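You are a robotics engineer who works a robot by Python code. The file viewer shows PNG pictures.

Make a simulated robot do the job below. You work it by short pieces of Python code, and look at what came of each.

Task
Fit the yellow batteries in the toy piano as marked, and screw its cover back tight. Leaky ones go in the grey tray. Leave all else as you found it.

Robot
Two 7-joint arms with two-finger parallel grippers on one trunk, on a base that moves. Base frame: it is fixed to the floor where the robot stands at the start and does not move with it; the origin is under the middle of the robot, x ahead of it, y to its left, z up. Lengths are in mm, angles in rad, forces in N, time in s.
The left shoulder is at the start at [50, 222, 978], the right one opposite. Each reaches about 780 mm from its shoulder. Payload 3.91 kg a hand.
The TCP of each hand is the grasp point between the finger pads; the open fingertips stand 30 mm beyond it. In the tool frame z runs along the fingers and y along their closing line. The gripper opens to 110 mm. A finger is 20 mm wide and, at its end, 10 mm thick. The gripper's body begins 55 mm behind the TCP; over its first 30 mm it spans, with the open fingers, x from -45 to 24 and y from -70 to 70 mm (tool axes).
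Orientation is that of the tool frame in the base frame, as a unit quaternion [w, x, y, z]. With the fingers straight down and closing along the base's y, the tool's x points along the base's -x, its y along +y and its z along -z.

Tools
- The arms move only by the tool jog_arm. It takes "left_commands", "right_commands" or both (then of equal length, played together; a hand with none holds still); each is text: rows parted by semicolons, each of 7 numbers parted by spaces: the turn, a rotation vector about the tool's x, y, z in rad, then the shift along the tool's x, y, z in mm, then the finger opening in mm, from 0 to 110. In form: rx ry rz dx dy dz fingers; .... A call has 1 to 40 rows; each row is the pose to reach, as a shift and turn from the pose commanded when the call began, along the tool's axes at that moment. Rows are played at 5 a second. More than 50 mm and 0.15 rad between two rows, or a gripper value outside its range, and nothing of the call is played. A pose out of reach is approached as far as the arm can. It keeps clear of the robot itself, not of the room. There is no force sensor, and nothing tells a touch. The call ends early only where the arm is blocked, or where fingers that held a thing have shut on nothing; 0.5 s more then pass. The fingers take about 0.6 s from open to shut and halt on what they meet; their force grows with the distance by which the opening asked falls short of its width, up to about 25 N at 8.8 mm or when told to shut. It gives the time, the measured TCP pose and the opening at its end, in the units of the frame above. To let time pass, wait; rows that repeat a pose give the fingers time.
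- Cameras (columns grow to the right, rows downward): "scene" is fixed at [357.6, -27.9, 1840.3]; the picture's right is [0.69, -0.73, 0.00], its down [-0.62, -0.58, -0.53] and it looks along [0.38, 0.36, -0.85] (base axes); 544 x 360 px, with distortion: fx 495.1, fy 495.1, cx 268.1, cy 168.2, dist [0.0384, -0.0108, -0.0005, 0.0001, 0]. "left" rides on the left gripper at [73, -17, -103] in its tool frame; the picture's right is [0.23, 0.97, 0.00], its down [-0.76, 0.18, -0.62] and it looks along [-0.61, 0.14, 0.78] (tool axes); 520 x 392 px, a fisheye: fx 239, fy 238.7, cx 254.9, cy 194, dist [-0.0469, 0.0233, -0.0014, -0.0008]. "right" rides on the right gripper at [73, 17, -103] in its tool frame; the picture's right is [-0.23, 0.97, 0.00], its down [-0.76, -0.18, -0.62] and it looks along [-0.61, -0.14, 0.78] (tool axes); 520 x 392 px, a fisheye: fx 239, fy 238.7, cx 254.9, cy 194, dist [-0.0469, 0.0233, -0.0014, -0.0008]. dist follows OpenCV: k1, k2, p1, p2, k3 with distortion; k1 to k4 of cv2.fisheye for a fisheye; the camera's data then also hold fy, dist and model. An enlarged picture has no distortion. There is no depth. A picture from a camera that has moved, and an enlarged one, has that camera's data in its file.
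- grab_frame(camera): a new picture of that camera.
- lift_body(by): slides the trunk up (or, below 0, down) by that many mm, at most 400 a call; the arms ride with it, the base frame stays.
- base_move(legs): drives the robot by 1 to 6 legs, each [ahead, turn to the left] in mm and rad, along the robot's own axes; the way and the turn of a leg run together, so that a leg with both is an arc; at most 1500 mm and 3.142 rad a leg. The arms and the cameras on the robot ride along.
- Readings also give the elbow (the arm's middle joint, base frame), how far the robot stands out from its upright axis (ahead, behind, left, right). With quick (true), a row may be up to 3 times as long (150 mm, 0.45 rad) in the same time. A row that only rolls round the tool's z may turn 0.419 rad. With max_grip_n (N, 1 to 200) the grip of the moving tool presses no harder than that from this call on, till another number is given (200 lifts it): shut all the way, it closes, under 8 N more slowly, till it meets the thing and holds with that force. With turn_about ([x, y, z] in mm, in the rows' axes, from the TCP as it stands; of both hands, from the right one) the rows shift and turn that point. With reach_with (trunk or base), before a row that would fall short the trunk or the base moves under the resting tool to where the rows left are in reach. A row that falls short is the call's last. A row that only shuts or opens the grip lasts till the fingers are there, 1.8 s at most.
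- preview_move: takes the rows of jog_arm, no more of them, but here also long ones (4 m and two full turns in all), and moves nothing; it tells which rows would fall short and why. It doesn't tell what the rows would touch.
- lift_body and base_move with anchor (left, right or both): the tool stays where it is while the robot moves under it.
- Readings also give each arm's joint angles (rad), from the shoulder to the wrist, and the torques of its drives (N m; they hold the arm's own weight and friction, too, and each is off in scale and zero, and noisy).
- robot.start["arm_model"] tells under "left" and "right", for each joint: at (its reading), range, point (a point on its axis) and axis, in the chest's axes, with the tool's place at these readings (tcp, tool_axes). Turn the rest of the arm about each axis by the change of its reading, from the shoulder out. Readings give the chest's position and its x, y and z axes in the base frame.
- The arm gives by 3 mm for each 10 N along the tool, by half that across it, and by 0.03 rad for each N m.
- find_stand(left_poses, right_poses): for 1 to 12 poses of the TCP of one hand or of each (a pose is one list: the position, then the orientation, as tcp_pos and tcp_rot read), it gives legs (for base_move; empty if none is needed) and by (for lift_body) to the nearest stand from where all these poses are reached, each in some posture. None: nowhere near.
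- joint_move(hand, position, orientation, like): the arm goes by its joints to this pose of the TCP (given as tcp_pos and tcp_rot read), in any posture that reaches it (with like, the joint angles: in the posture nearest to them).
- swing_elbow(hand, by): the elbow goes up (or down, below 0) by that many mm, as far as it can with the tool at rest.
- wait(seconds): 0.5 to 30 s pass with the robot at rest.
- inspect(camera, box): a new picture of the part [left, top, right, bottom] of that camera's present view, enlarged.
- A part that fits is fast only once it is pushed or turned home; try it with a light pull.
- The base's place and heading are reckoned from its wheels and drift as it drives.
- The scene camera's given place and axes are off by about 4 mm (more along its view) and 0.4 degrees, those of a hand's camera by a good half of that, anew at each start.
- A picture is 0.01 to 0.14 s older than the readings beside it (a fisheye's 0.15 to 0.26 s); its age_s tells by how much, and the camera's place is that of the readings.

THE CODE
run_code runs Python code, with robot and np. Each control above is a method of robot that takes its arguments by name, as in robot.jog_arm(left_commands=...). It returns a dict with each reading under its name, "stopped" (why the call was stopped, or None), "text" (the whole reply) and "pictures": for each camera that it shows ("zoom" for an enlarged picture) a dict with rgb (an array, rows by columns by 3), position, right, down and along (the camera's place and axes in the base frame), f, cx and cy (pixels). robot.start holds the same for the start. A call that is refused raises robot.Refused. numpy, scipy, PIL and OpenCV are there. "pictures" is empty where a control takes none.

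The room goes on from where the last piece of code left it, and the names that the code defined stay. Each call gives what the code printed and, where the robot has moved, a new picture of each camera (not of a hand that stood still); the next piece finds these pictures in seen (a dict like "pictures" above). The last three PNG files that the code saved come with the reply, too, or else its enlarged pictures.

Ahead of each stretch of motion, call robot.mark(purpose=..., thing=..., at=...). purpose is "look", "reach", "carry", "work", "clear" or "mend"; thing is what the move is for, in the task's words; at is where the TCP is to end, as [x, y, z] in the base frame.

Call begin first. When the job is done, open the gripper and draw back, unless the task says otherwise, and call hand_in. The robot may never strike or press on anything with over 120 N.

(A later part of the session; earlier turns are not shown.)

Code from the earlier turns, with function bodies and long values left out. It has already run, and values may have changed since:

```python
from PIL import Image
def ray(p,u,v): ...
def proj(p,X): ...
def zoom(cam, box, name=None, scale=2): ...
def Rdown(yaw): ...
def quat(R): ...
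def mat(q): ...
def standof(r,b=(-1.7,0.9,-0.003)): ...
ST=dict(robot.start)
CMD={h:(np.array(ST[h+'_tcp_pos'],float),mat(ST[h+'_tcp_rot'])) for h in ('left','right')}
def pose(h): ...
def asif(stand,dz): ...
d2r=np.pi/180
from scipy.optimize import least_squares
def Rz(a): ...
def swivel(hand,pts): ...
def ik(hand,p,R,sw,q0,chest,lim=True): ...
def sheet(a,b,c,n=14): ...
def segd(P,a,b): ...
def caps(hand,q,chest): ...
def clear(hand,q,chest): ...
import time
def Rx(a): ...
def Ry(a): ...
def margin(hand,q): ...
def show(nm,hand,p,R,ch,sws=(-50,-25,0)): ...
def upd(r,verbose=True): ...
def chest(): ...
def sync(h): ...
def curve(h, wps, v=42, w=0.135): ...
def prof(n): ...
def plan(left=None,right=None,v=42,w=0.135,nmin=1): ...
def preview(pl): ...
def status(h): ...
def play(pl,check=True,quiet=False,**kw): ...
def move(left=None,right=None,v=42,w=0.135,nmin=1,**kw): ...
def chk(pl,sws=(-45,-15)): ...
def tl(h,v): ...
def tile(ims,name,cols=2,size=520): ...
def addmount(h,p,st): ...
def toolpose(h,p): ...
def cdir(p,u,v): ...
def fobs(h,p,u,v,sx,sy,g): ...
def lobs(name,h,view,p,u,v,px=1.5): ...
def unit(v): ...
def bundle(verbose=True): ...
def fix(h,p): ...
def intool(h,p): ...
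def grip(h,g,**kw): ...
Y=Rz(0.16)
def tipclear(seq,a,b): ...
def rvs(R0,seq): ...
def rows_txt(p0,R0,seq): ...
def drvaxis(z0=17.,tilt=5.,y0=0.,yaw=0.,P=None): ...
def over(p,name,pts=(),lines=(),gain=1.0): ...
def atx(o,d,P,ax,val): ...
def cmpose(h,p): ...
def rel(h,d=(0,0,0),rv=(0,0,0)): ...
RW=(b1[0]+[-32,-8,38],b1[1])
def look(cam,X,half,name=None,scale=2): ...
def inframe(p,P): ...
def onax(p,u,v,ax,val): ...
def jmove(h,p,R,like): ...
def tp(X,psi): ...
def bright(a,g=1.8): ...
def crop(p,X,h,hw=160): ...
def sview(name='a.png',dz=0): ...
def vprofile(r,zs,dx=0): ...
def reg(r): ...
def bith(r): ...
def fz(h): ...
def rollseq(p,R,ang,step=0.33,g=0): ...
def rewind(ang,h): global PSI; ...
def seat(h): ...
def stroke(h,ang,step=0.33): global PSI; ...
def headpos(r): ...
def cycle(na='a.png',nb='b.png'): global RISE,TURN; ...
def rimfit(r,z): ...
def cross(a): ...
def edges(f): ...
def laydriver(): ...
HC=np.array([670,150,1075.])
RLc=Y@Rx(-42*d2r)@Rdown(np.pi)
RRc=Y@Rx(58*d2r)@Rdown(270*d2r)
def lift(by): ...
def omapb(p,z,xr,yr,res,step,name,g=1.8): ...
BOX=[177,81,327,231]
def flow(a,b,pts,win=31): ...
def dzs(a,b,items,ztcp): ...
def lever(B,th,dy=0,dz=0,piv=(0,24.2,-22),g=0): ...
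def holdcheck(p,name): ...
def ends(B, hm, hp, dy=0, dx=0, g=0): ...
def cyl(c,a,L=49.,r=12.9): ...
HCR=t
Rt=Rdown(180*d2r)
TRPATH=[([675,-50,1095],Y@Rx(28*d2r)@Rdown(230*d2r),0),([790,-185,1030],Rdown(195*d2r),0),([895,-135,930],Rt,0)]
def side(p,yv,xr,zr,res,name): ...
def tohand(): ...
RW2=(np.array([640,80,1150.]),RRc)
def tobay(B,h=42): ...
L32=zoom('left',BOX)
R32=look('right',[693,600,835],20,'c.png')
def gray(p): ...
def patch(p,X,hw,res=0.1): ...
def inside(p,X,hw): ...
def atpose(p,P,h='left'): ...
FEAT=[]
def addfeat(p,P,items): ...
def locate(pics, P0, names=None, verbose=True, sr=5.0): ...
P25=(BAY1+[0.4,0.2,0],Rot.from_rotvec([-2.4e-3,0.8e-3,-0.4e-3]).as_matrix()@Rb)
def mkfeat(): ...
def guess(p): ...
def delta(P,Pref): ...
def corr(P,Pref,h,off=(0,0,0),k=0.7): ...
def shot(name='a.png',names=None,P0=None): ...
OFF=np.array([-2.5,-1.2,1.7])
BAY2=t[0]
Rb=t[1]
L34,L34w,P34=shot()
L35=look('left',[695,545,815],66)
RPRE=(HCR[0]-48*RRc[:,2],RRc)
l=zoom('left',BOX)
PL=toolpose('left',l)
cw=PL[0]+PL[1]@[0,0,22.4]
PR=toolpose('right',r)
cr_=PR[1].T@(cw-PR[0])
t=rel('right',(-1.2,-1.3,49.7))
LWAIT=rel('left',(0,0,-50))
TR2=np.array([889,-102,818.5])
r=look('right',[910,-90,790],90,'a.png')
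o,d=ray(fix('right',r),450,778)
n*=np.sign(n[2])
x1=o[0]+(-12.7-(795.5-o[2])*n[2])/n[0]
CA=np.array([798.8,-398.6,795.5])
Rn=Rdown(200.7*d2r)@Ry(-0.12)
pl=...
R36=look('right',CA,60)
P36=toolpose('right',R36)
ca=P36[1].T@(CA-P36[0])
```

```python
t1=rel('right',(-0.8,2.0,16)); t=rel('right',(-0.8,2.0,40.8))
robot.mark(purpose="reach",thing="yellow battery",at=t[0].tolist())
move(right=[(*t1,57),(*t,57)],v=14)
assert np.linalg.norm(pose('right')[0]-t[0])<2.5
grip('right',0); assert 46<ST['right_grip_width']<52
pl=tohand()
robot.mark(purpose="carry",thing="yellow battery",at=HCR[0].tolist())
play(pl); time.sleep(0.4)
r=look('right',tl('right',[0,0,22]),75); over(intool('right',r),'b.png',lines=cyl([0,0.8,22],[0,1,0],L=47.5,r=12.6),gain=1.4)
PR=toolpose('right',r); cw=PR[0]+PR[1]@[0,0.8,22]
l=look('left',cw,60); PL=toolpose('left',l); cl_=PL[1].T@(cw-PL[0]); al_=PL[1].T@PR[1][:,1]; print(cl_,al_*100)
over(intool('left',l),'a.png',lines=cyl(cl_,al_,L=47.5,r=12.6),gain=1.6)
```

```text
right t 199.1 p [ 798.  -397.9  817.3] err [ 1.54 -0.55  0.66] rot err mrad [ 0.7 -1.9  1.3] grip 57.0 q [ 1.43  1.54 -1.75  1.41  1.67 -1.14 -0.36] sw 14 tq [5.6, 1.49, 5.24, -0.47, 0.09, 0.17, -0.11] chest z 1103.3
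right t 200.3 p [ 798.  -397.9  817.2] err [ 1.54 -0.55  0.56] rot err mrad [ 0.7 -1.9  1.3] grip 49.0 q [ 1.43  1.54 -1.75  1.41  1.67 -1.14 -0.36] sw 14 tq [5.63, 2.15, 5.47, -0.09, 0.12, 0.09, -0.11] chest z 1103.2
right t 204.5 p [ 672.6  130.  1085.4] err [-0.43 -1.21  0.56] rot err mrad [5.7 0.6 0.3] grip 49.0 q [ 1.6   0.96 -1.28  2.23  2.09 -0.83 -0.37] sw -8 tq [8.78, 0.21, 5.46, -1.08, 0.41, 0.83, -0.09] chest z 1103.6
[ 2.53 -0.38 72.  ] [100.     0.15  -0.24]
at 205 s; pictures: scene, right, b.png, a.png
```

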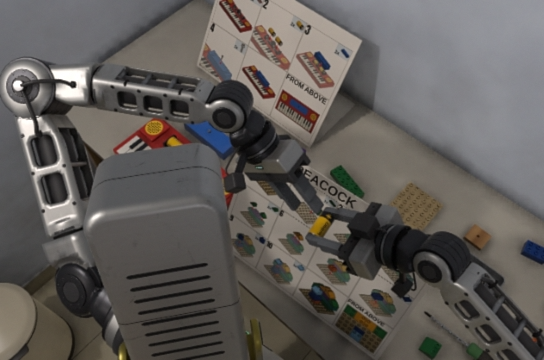

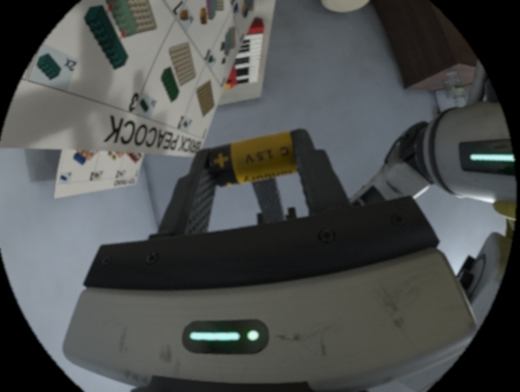

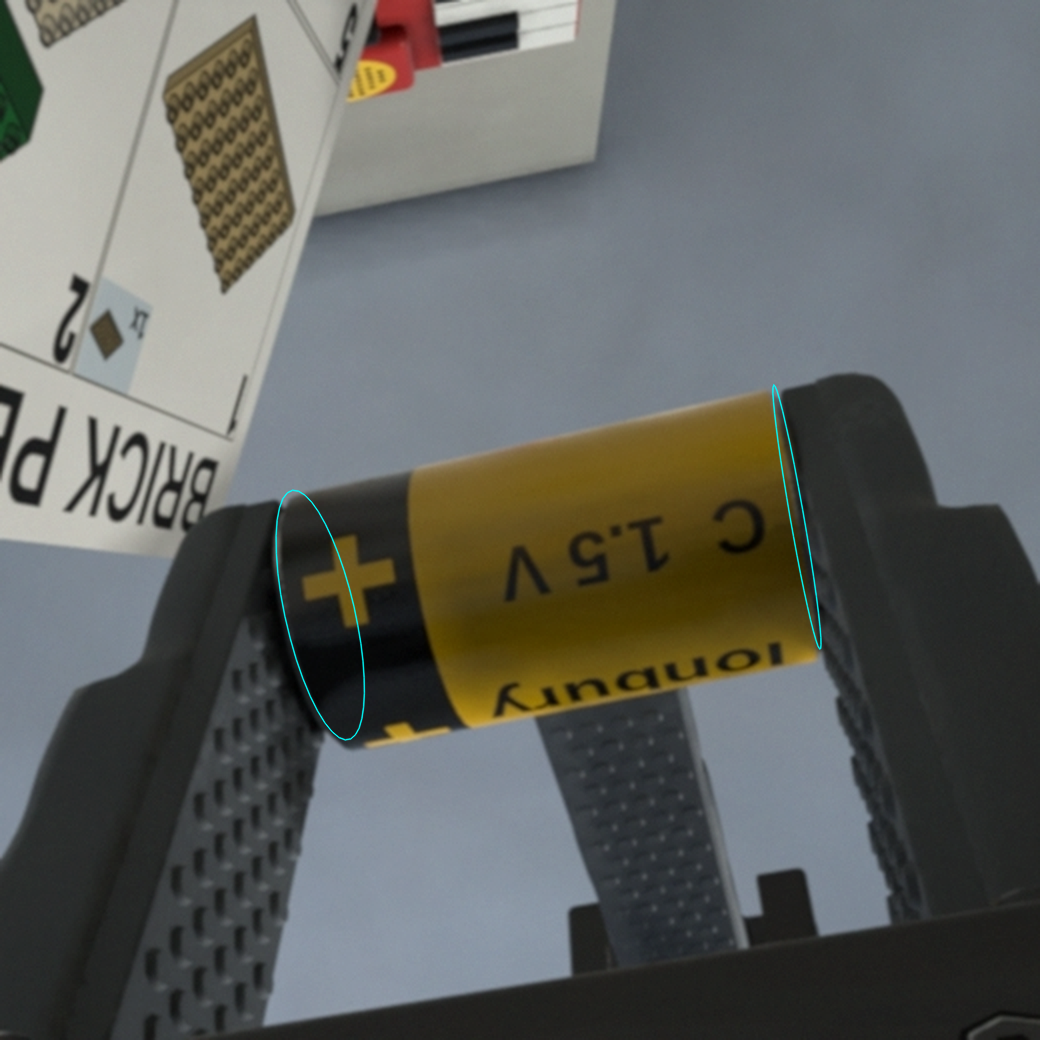

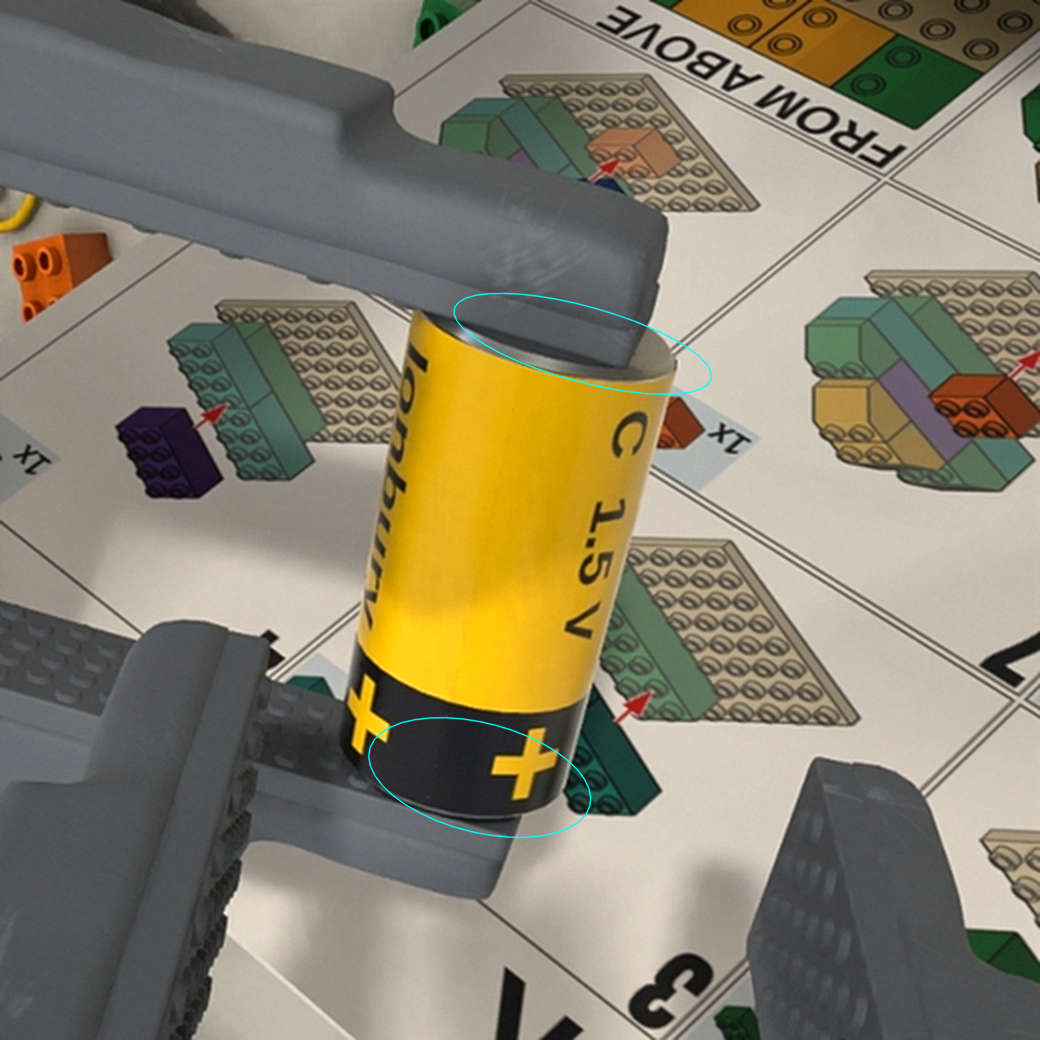

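```python
import inspect as _i
t=rel('left',(4.0,-4.2,49.7))
robot.mark(purpose="reach",thing="second yellow battery",at=t[0].tolist())
move(left=[(t[0],t[1],38)],v=25)
time.sleep(0.6)
l=zoom('left',BOX)
over(intool('left',l),'a.png',lines=cyl([-0.2,0,22],[1,0,0],L=47.5,r=12.6),pts=[],gain=1.6)
```

```text
left t 205.7 p [ 663.2  162.1 1091.8] err [-0.97  1.09 -2.58] rot err mrad [ 4.5 -0.8 -0.8] grip 39.1 q [-0.77  2.46  1.17  2.13  2.48 -0.72  1.1 ] sw 26 tq [8.06, 0.19, 4.49, -2.58, 0.19, 0.72, 0.08] chest z 1103.6
at 206 s; pictures: scene, left, a.png
```

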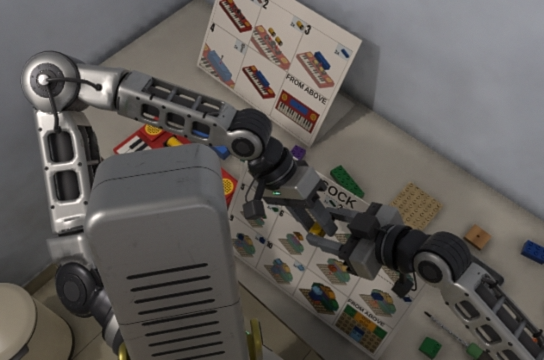

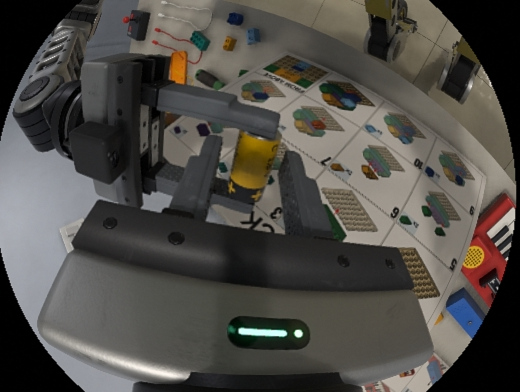

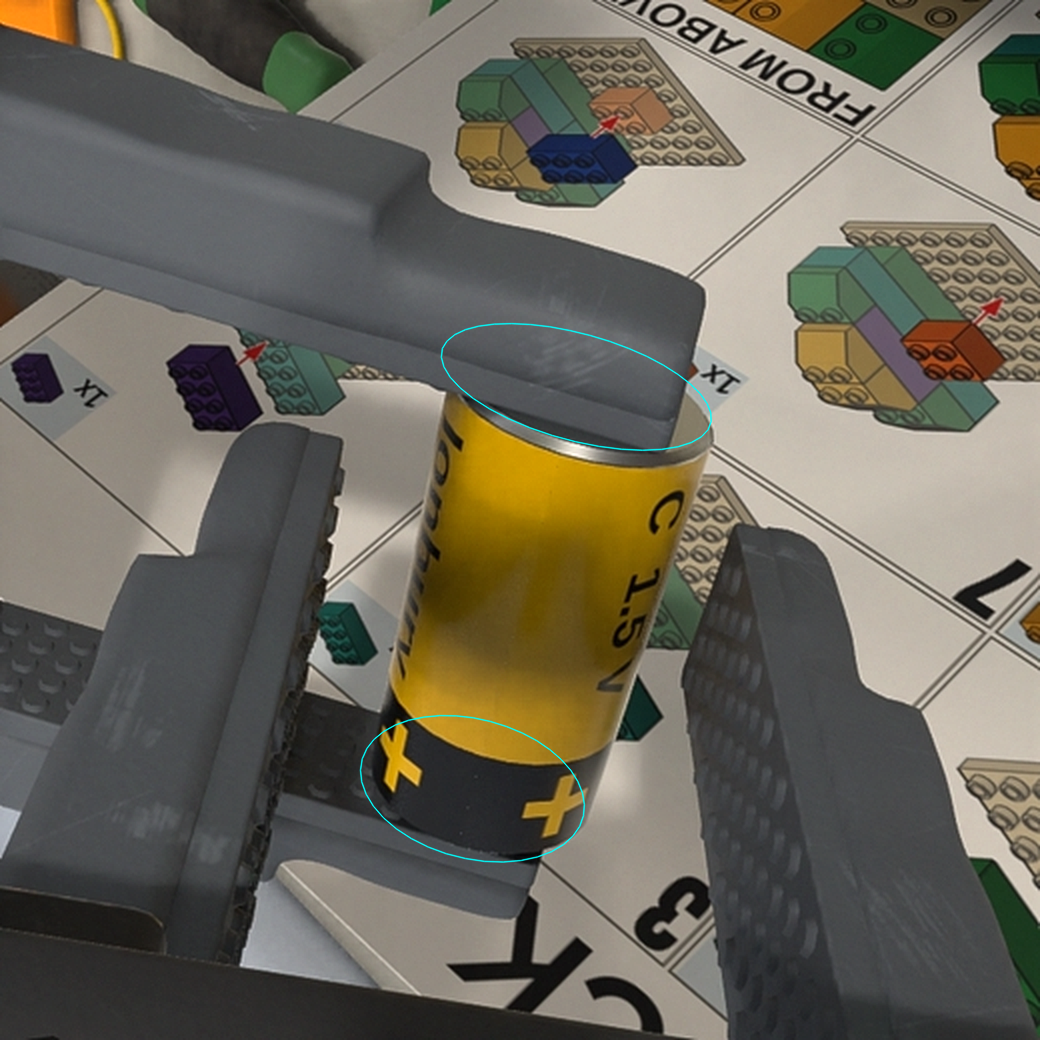

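```python
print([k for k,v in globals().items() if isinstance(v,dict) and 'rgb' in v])
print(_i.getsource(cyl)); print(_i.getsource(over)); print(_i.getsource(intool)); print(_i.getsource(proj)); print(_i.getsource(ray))
lt=intool('left',l)
# silhouette points
sil=[(445,400),(420,548),(385,720),(712,450),(660,610),(600,785)]
def res(x):
    c=np.array([0,x[0],x[1]]); a=unit(np.array([1,x[2],x[3]])); out=[]
    for u in sil:
        d=ray(lt,u); d=d if np.ndim(d)==1 else d[1]
        n=unit(np.cross(d,a)); out.append(abs((c-lt['position'])@n)-12.6)
    return out
r=least_squares(res,[0,22,0,0]); print(r.x,r.fun)
```

```text
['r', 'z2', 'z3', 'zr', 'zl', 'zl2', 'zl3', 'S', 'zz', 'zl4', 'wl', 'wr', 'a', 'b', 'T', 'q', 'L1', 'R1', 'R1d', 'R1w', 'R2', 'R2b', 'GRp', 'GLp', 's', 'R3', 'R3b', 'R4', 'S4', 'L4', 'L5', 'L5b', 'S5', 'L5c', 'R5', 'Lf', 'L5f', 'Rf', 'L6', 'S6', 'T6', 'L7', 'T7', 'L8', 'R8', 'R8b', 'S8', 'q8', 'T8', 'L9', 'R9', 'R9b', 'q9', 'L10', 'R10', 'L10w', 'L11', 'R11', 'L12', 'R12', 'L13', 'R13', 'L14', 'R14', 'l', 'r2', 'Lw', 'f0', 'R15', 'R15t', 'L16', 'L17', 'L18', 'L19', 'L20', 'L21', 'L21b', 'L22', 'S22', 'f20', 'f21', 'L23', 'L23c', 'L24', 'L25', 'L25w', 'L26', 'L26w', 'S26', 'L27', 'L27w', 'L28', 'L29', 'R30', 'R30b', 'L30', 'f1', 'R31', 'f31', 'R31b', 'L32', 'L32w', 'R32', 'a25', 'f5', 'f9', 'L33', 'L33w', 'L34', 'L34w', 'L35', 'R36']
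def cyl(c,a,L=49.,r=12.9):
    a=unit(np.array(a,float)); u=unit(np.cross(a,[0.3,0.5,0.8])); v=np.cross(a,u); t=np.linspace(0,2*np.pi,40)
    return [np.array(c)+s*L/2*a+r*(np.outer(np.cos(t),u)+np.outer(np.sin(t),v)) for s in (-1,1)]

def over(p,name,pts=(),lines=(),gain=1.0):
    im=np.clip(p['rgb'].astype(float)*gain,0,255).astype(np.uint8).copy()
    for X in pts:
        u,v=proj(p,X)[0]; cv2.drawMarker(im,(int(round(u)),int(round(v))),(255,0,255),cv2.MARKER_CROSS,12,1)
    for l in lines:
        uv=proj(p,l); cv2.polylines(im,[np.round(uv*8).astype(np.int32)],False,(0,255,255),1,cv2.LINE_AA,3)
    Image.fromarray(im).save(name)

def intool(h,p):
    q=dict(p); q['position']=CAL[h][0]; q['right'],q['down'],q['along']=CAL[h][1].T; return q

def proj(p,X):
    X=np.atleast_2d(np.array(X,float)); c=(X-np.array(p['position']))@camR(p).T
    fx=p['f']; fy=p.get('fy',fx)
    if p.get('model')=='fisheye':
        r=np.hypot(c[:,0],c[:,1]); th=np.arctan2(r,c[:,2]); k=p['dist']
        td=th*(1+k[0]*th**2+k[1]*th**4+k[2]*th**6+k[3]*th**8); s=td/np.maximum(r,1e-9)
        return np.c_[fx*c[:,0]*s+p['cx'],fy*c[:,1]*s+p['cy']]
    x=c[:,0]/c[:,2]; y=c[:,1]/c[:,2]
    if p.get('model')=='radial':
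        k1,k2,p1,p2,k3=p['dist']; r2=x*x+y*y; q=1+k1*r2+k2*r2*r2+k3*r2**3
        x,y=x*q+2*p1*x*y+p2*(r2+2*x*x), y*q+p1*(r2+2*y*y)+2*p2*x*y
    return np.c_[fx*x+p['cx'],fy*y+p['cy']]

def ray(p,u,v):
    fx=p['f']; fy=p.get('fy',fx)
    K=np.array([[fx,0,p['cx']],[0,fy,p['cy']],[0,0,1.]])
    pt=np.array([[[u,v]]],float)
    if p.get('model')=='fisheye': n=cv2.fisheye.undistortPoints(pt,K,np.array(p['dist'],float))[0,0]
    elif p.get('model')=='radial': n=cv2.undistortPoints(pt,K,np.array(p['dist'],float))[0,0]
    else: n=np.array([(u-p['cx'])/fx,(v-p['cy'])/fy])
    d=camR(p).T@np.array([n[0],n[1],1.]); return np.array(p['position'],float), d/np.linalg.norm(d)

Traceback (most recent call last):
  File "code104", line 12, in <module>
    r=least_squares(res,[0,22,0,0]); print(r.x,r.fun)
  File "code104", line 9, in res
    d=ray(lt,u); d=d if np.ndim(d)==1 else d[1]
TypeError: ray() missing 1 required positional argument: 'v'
at 206 s; pictures: none, as the robot has not moved
```

```python
rim=[(470,408),(520,441),(580,462),(640,467),(690,460)]
def res(x):
    c=np.array([x[4],x[0],x[1]]); a=unit(np.array([1,x[2],x[3]])); out=[]
    for u in sil:
        o,d=ray(lt,*u)
        n=unit(np.cross(d,a)); out.append(abs((c-o)@n)-12.6)
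    for u in rim:
        o,d=ray(lt,*u); e=c+23.2*a; X=o+d*((e-o)@a)/(d@a); out.append(np.linalg.norm(X-e)-12.6)
    return out+[x[2]*10,x[3]*10]
r_=least_squares(res,[0,22,0,0,0]); print(r_.x,r_.fun)
tile([bright(L35['rgb'],1.6),bright(l['rgb'],1.6)],'a.png')
```

```text
[ 1.61 25.33 -0.01 -0.02 -2.25] [ 0.13 -0.19  0.01  0.18  0.16 -0.21 -0.04  0.07  0.22 -0.24 -0.1  -0.1
 -0.23]
at 206 s; pictures: a.png
```

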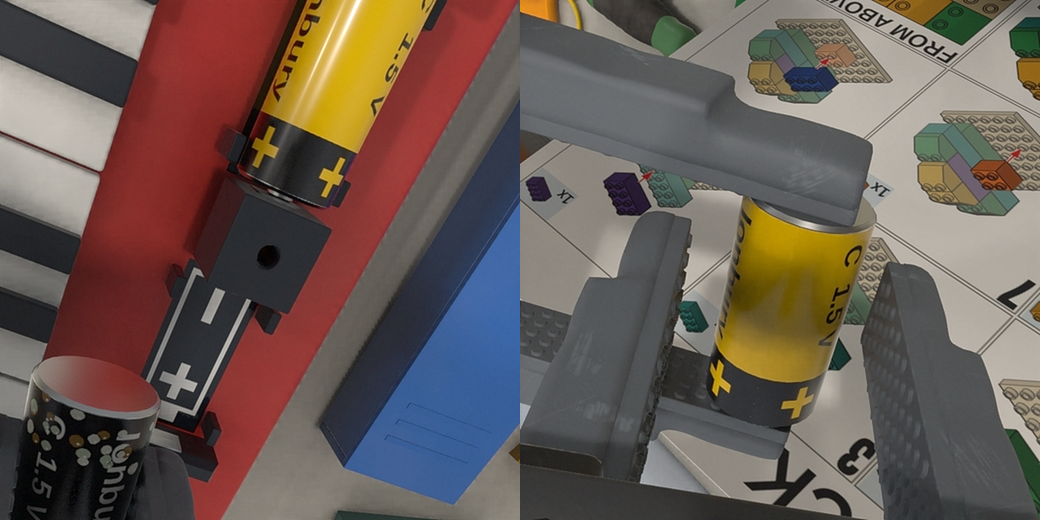

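```python
rr=zoom('right',BOX)
tile([bright(R32['rgb'],1.6),bright(rr['rgb'],1.6)],'a.png')
over(intool('left',L32),'b.png',lines=cyl([-0.2,0,22],[1,0,0],L=47.5,r=12.6),gain=1.6)
Image.fromarray(bright(rr['rgb'],1.6)).save('c.png')
```

```text
at 206 s; pictures: a.png, b.png, c.png
```

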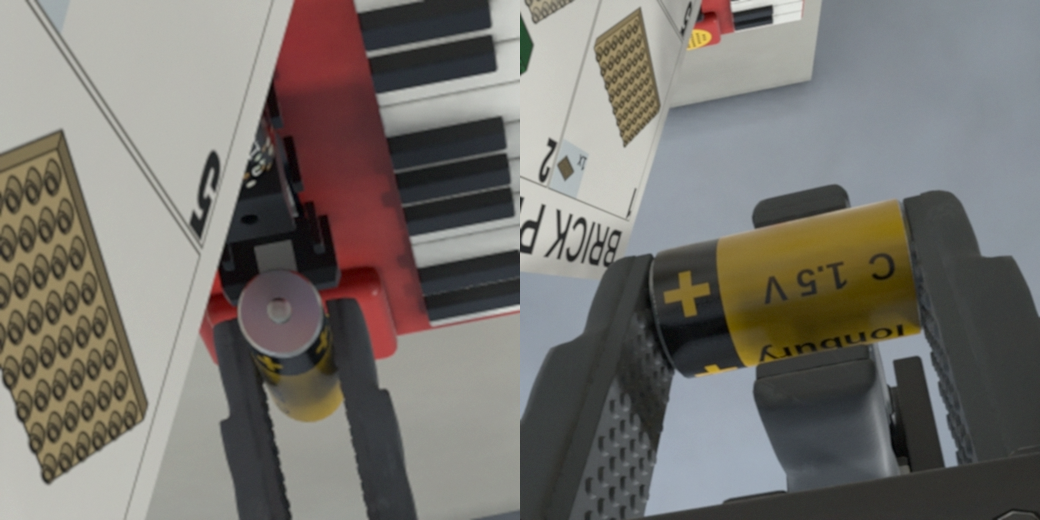

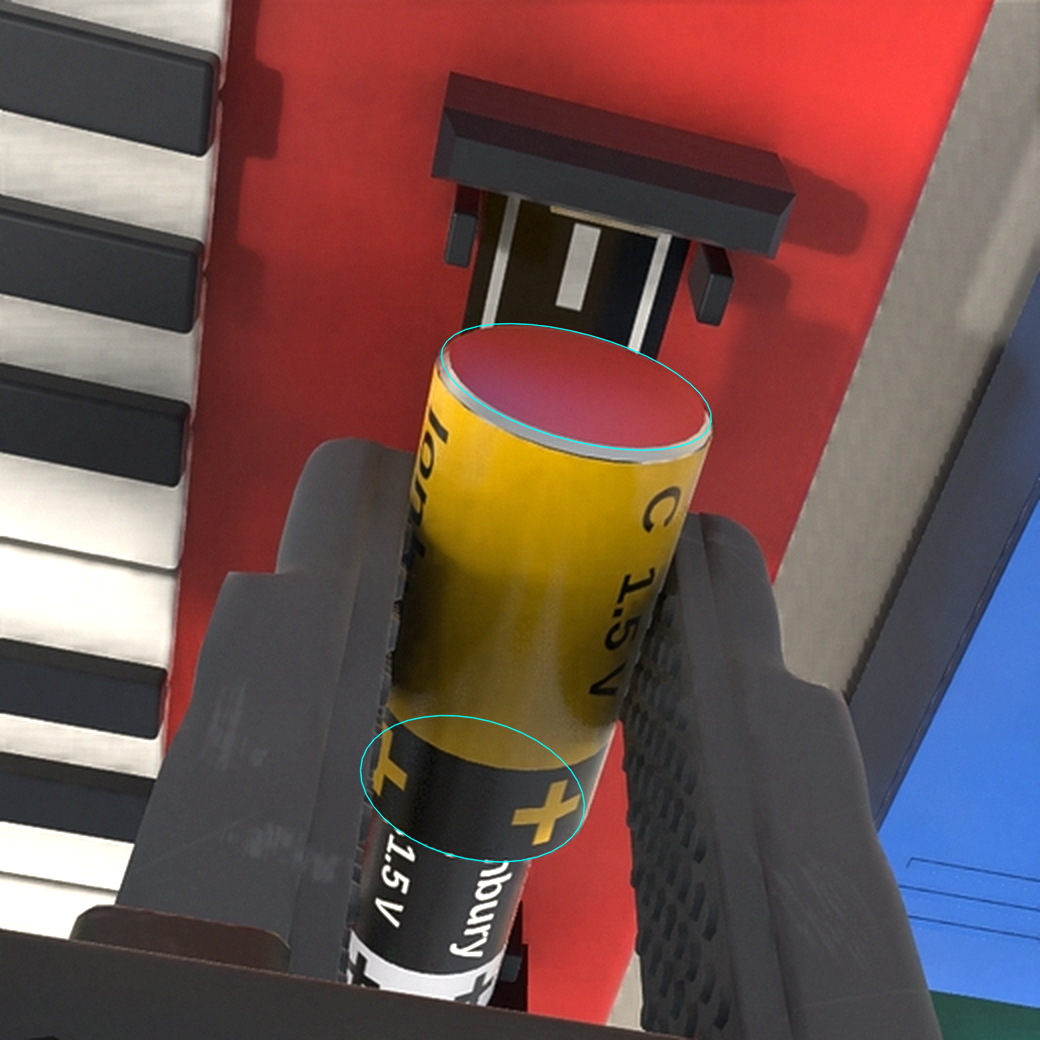

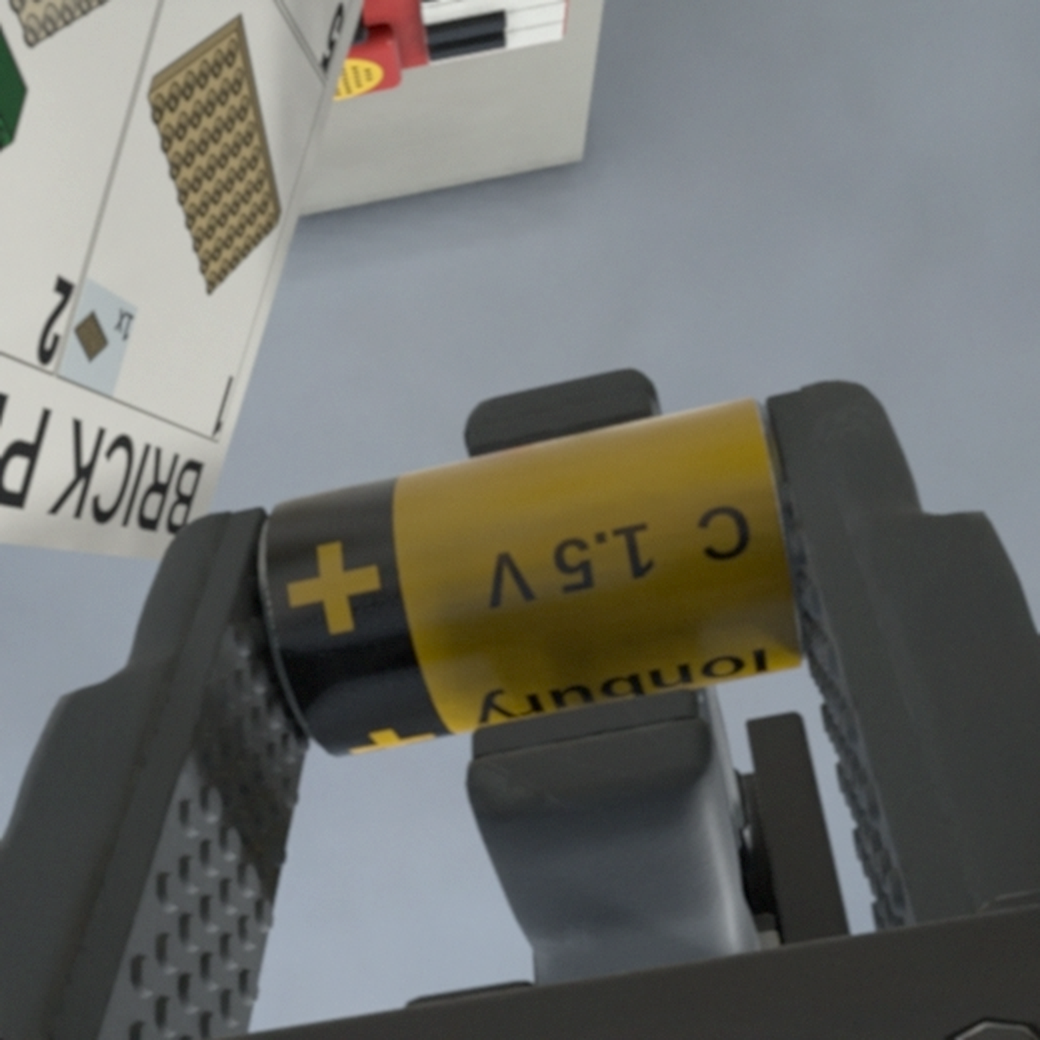

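```python
t=rel('left',(-1.7,1.3,2.6))
move(left=[(t[0],t[1],33)],nmin=2)
time.sleep(0.6)
l=zoom('left',BOX)
over(intool('left',l),'a.png',lines=cyl([-0.2,0,22],[1,0,0],L=47.5,r=12.6),pts=[],gain=1.6)
```

```text
left t 206.3 p [ 668.3  162.4 1091.4] err [ 2.33  1.88 -0.18] rot err mrad [ 2.4  2.1 -4.2] grip 33.1 q [-0.78  2.46  1.17  2.12  2.48 -0.72  1.09] sw 26 tq [8.2, 0.81, 4.72, -2.64, 0.23, 0.69, 0.04] chest z 1103.6
at 206 s; pictures: scene, left, a.png
```

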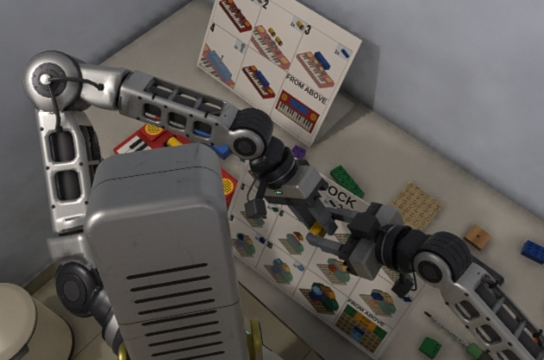

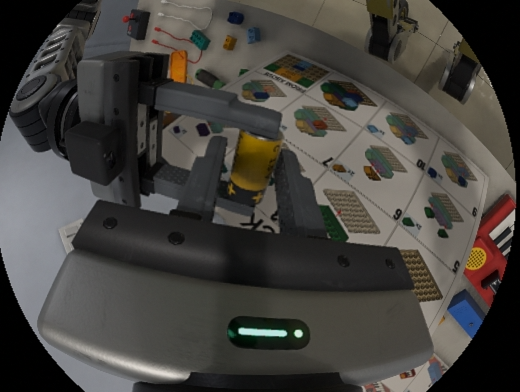

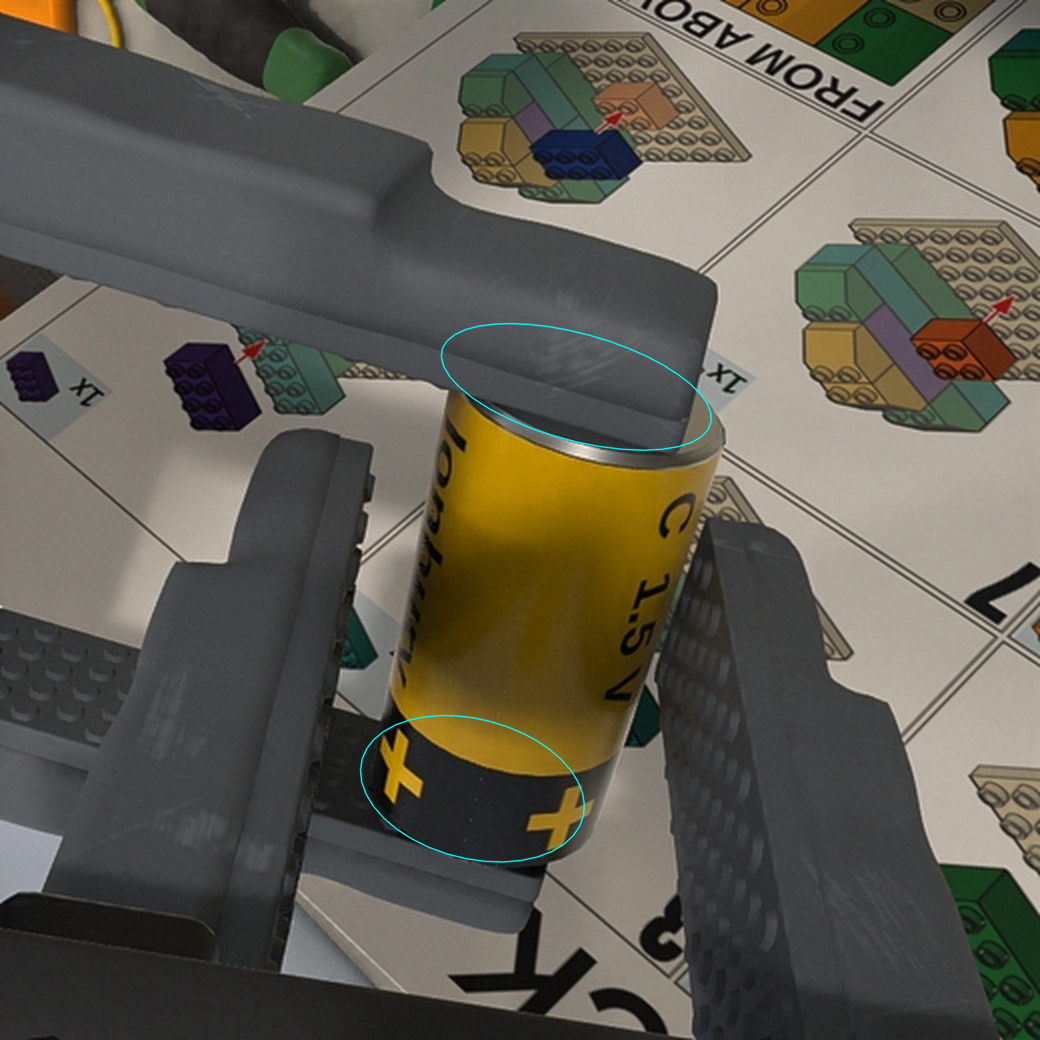

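```python
t=rel('left',(0,0.7,0))
play({'left':[(t[0],t[1],28),(t[0],t[1],0),(t[0],t[1],0)]},check=False)
print(ST['left_gripper'] if 'left_gripper' in ST else [k for k in ST])
```

```text
left t 207.5 p [ 666.2  161.  1090.7] err [ 0.31 -0.03 -0.41] rot err mrad [ 2.7 -0.9 -0.9] grip 24.4 q [-0.78  2.46  1.16  2.12  2.47 -0.71  1.09] sw 27 tq [8.5, 1.04, 5.28, -2.96, 0.39, 0.93, 0.05] chest z 1103.6
['stopped', 'text', 'time_s', 'left_tcp_pos', 'left_tcp_rot', 'left_grip_width', 'left_joint angles', 'left_joint torques', 'left_elbow', 'right_tcp_pos', 'right_tcp_rot', 'right_grip_width', 'right_joint angles', 'right_joint torques', 'right_elbow', 'trunk travel left (down, up)', 'robot x, y, heading', 'stands out', 'chest position', 'chest axes', 'pictures', 'arm_model', "right joints allow a turn about the tool's z of", "left joints allow a turn about the tool's z of"]
at 208 s; pictures: scene, left
```

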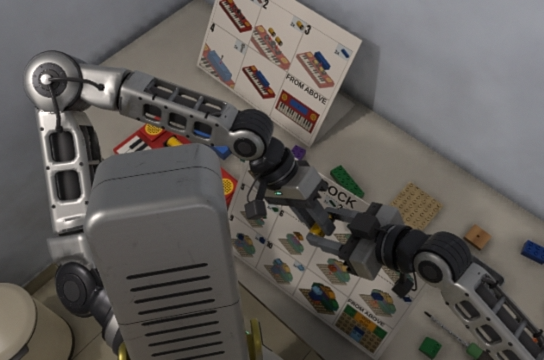

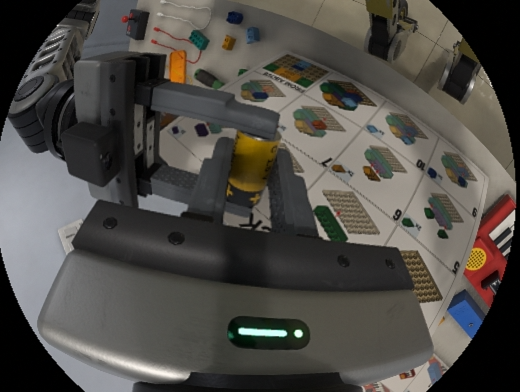

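```python
print(RW,RW2,BAY2,P34,OFF,P25)
bk=rel('right',(0,0,-35))
plR=plan(right=[(bk[0],bk[1],66),(RW2 if np.ndim(RW2[0])==0 else RW2[0],RRc,60)])
chk(plR)
B2=np.array(BAY2 if np.ndim(BAY2[0])==0 else BAY2[0],float)
plL=plan(left=[(np.array([645,260,1110.]),Y@Rx(-35*d2r)@Rdown(170*d2r),0),(np.array([615,440,1030.]),Y@Rx(-10*d2r)@Rdown(130*d2r),0),(B2+[-5,0,95],Rb,0),(B2+[0,0,40],Rb,0)])
chk(plL,(25,))
```

```text
(array([ 645.67,   86.84, 1155.26]), array([[ 0.08, -0.99, -0.14],
       [-0.52, -0.16,  0.84],
       [-0.85,  0.  , -0.53]])) (array([ 640.,   80., 1150.]), array([[ 0.08, -0.99, -0.14],
       [-0.52, -0.16,  0.84],
       [-0.85,  0.  , -0.53]])) [694.7  531.43 845.77] (array([693.47, 531.03, 845.09]), array([[-0.,  1., -0.],
       [ 1.,  0., -0.],
       [-0., -0., -1.]])) [-2.5 -1.2  1.7] (array([692.8, 603.7, 844.5]), array([[-0.01,  1.  , -0.  ],
       [ 1.  ,  0.01, -0.  ],
       [-0.  , -0.  , -1.  ]]))
right rows 4 sw -45 clear (64, 'cam', 'card', 0) margin (0.24, 4, 3)
right rows 4 sw -15 clear (64, 'cam', 'card', 0) margin (0.24, 4, 3)
every row is in reach
left rows 19 sw 25 clear (79, 'fing', 'card', 0) margin (0.14, 2, 0)
every row is in reach
at 208 s; pictures: scene
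```

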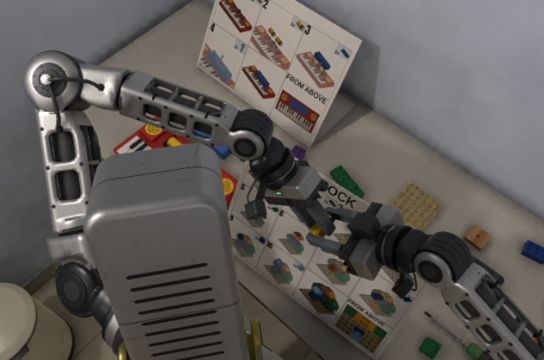

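```python
robot.mark(purpose="clear",thing="second yellow battery",at=bk[0].tolist())
grip('right',66,quiet=True)
move(right=[(bk[0],bk[1],66)],v=25)
robot.mark(purpose="carry",thing="second yellow battery",at=B2.tolist())
pl=plan(left=[(np.array([645,260,1110.]),Y@Rx(-35*d2r)@Rdown(170*d2r),0),(np.array([615,440,1030.]),Y@Rx(-10*d2r)@Rdown(130*d2r),0),(B2+[-5,0,95],Rb,0),(B2+[0,0,40],Rb,0)])
pr=plan(right=[(RW2[0],RW2[1],60)],nmin=8)['right']; n=len(pl['left'])
pl['right']=([(CMD['right'][0],CMD['right'][1],66)]*2+pr+[pr[-1]]*n)[:n]
play(pl)
a,b,P=shot('b.png'); print(delta(P,P34))
over(intool('left',a),'a.png',lines=cyl([-0.2,0,22],[1,0,0],L=47.5,r=12.6),pts=[],gain=1.6)
```

```text
right t 209.0 p [ 678.5   98.5 1103.5] err [ 0.74 -3.41  0.11] rot err mrad [ 4.5  0.6 -2.8] grip 66.1 q [ 1.61  1.05 -1.22  2.21  2.22 -0.92 -0.45] sw -10 tq [8.02, -0.37, 5.4, -0.72, 0.27, 0.75, -0.06] chest z 1104.0
left t 213.1 p [695.  530.5 886.4] err [ 0.3  -0.93  0.63] rot err mrad [ 2.8 -2.8 -0.9] grip 24.4 q [-0.91  2.05  0.62  1.82  1.78 -1.18 -1.19] sw 25 tq [9.23, 4.77, 5.46, -0.64, -0.06, -0.02, 0.09] chest z 1103.8
right t 213.1 p [ 637.6   78.8 1149.5] err [-2.4 -1.2 -0.5] rot err mrad [ 3.7  1.3 -4.1] grip 60.0 q [ 1.72  1.12 -1.11  2.29  2.33 -0.98 -0.34] sw -13 tq [7.5, -0.56, 4.86, -2.77, 0.37, 0.73, -0.09] chest z 1103.8
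located [692.61 530.6  892.8 ] corr [-0.04  1.4   4.2  -1.41  0.91  3.73]
(array([  0.87,   0.42, -47.71]), array([-5.67,  4.88,  1.1 ]))
at 213 s; pictures: scene, right, left, b.png, a.png
```

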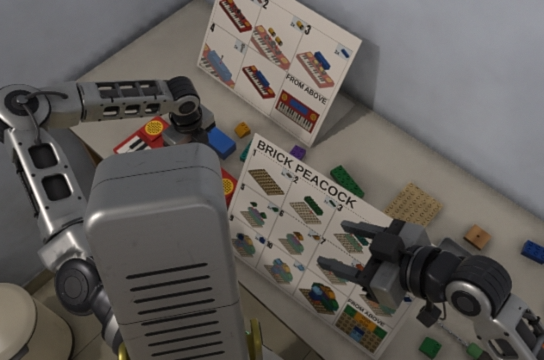

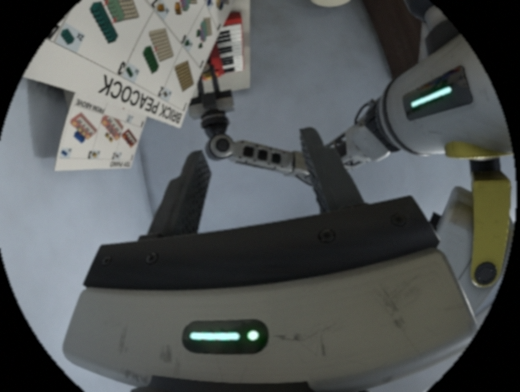

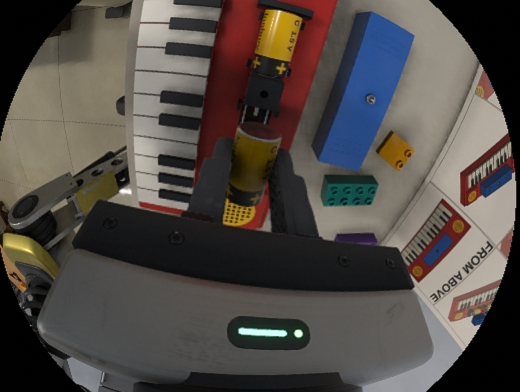

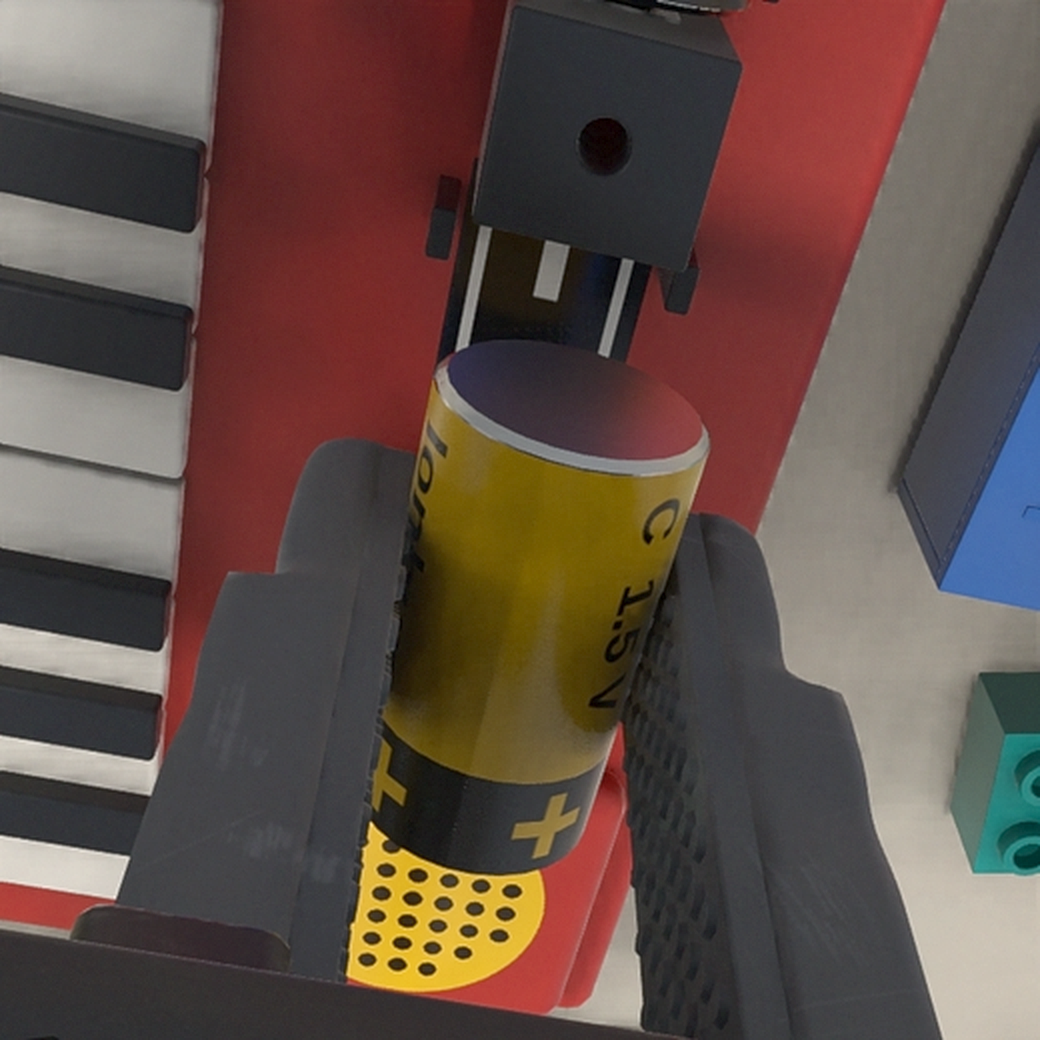

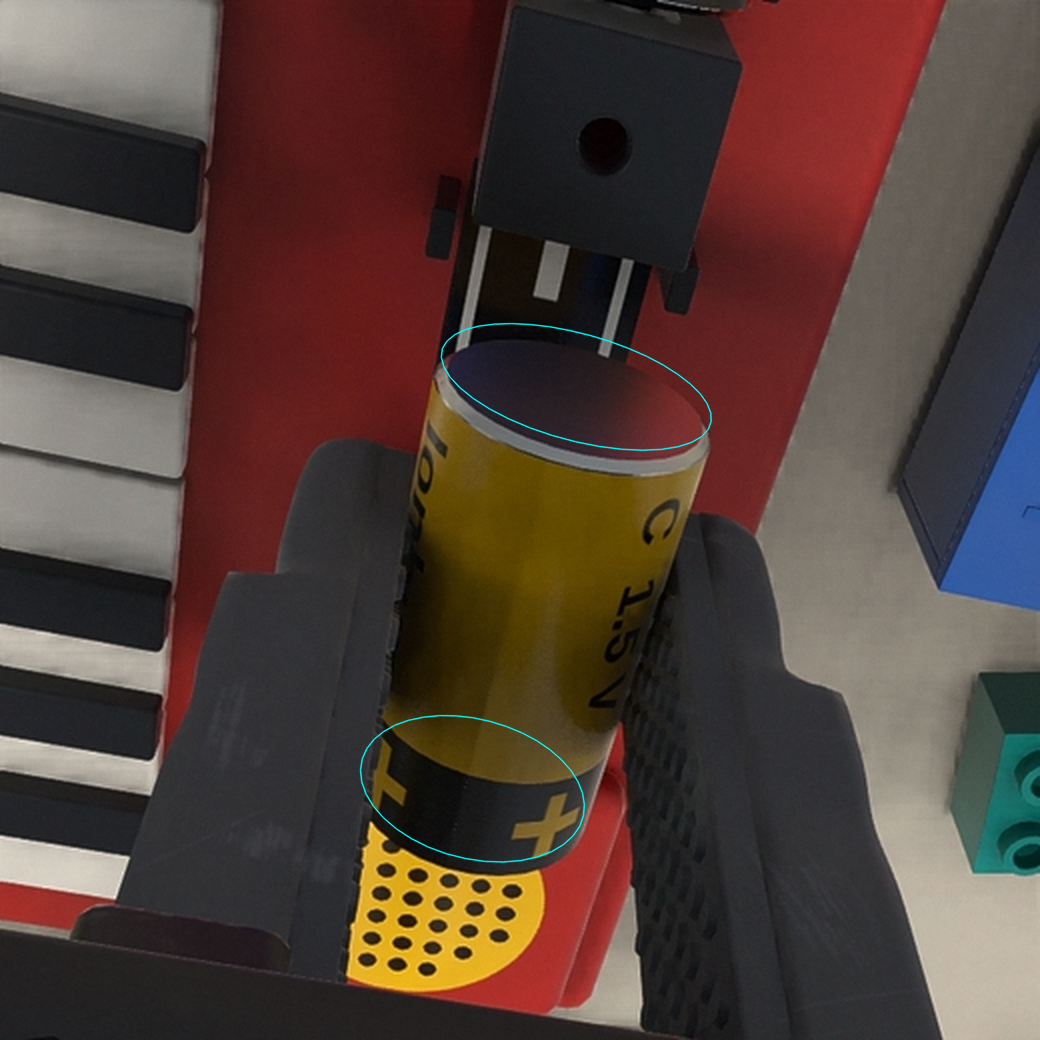

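```python
L37,L37w=a,b
g=guess(a); P=locate([a,b],(g[0]+OFF,g[1]))
print([(f[0],f[1].round(1).tolist()) for f in FEAT])
over(intool('left',L34),'a.png',lines=cyl([-0.2,0,22],[1,0,0],L=47.5,r=12.6),pts=[],gain=1.6)
over(atpose(b,P),'b.png',pts=[f[1] for f in FEAT],gain=1.6)
```

```text
wk0:0.80/0.31 wk1:0.90/0.28 wk4:0.90/0.01 wk5:0.96/0.02 hole:0.89/0.10 b_hole:0.96/0.11 b_p0:0.74/1.58 b_p1:0.68/0.22 b_wk0:0.88/0.15 b_wk1:0.88/0.07 b_wk2:0.90/0.06 b_wk3:0.93/0.05 b_wk4:0.95/0.02 b_wk5:0.97/0.03 b_wk6:0.95/0.26 b_wk7:0.97/0.04 b_wk8:0.87/0.33 b_wall:0.88/0.15 b_wall2:0.83/0.30
located [692.61 530.6  892.8 ] corr [-0.04  1.4   4.2  -1.41  0.91  3.73]
[('spk0', [686.3, 673.9, 819.2]), ('spk1', [699.1, 674.3, 819.2]), ('spk2', [674.9, 685.7, 819.2]), ('spk3', [709.7, 697.7, 819.2]), ('spk4', [685.3, 709.5, 819.2]), ('spk5', [698.0, 709.8, 819.2]), ('spk6', [674.7, 697.6, 819.2]), ('spk7', [710.1, 686.0, 819.2]), ('wk0', [648.4, 648.6, 813.0]), ('wk1', [648.6, 566.3, 813.0]), ('wk2', [646.9, 707.7, 813.0]), ('wk3', [587.7, 647.1, 813.0]), ('wk4', [587.3, 626.4, 813.0]), ('wk5', [587.7, 565.5, 813.0]), ('wall2', [673.4, 633.3, 819.5]), ('wall3', [712.6, 633.6, 819.5]), ('hole', [693.1, 566.6, 837.2]), ('b_hole', [693.2, 566.3, 837.2]), ('b_p0', [681.6, 576.5, 837.2]), ('b_p1', [704.3, 576.9, 837.2]), ('b_wk0', [649.4, 566.5, 813.0]), ('b_wk1', [649.6, 505.4, 813.0]), ('b_wk2', [587.7, 606.3, 813.0]), ('b_wk3', [587.7, 585.5, 813.0]), ('b_wk4', [588.2, 565.2, 813.0]), ('b_wk5', [588.4, 544.2, 813.0]), ('b_wk6', [589.0, 524.3, 813.0]), ('b_wk7', [588.5, 503.2, 813.0]), ('b_wk8', [648.5, 505.1, 813.0]), ('b_wall', [673.9, 635.7, 821.0]), ('b_wall2', [712.1, 636.1, 821.0])]
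at 213 s; pictures: a.png, b.png
```

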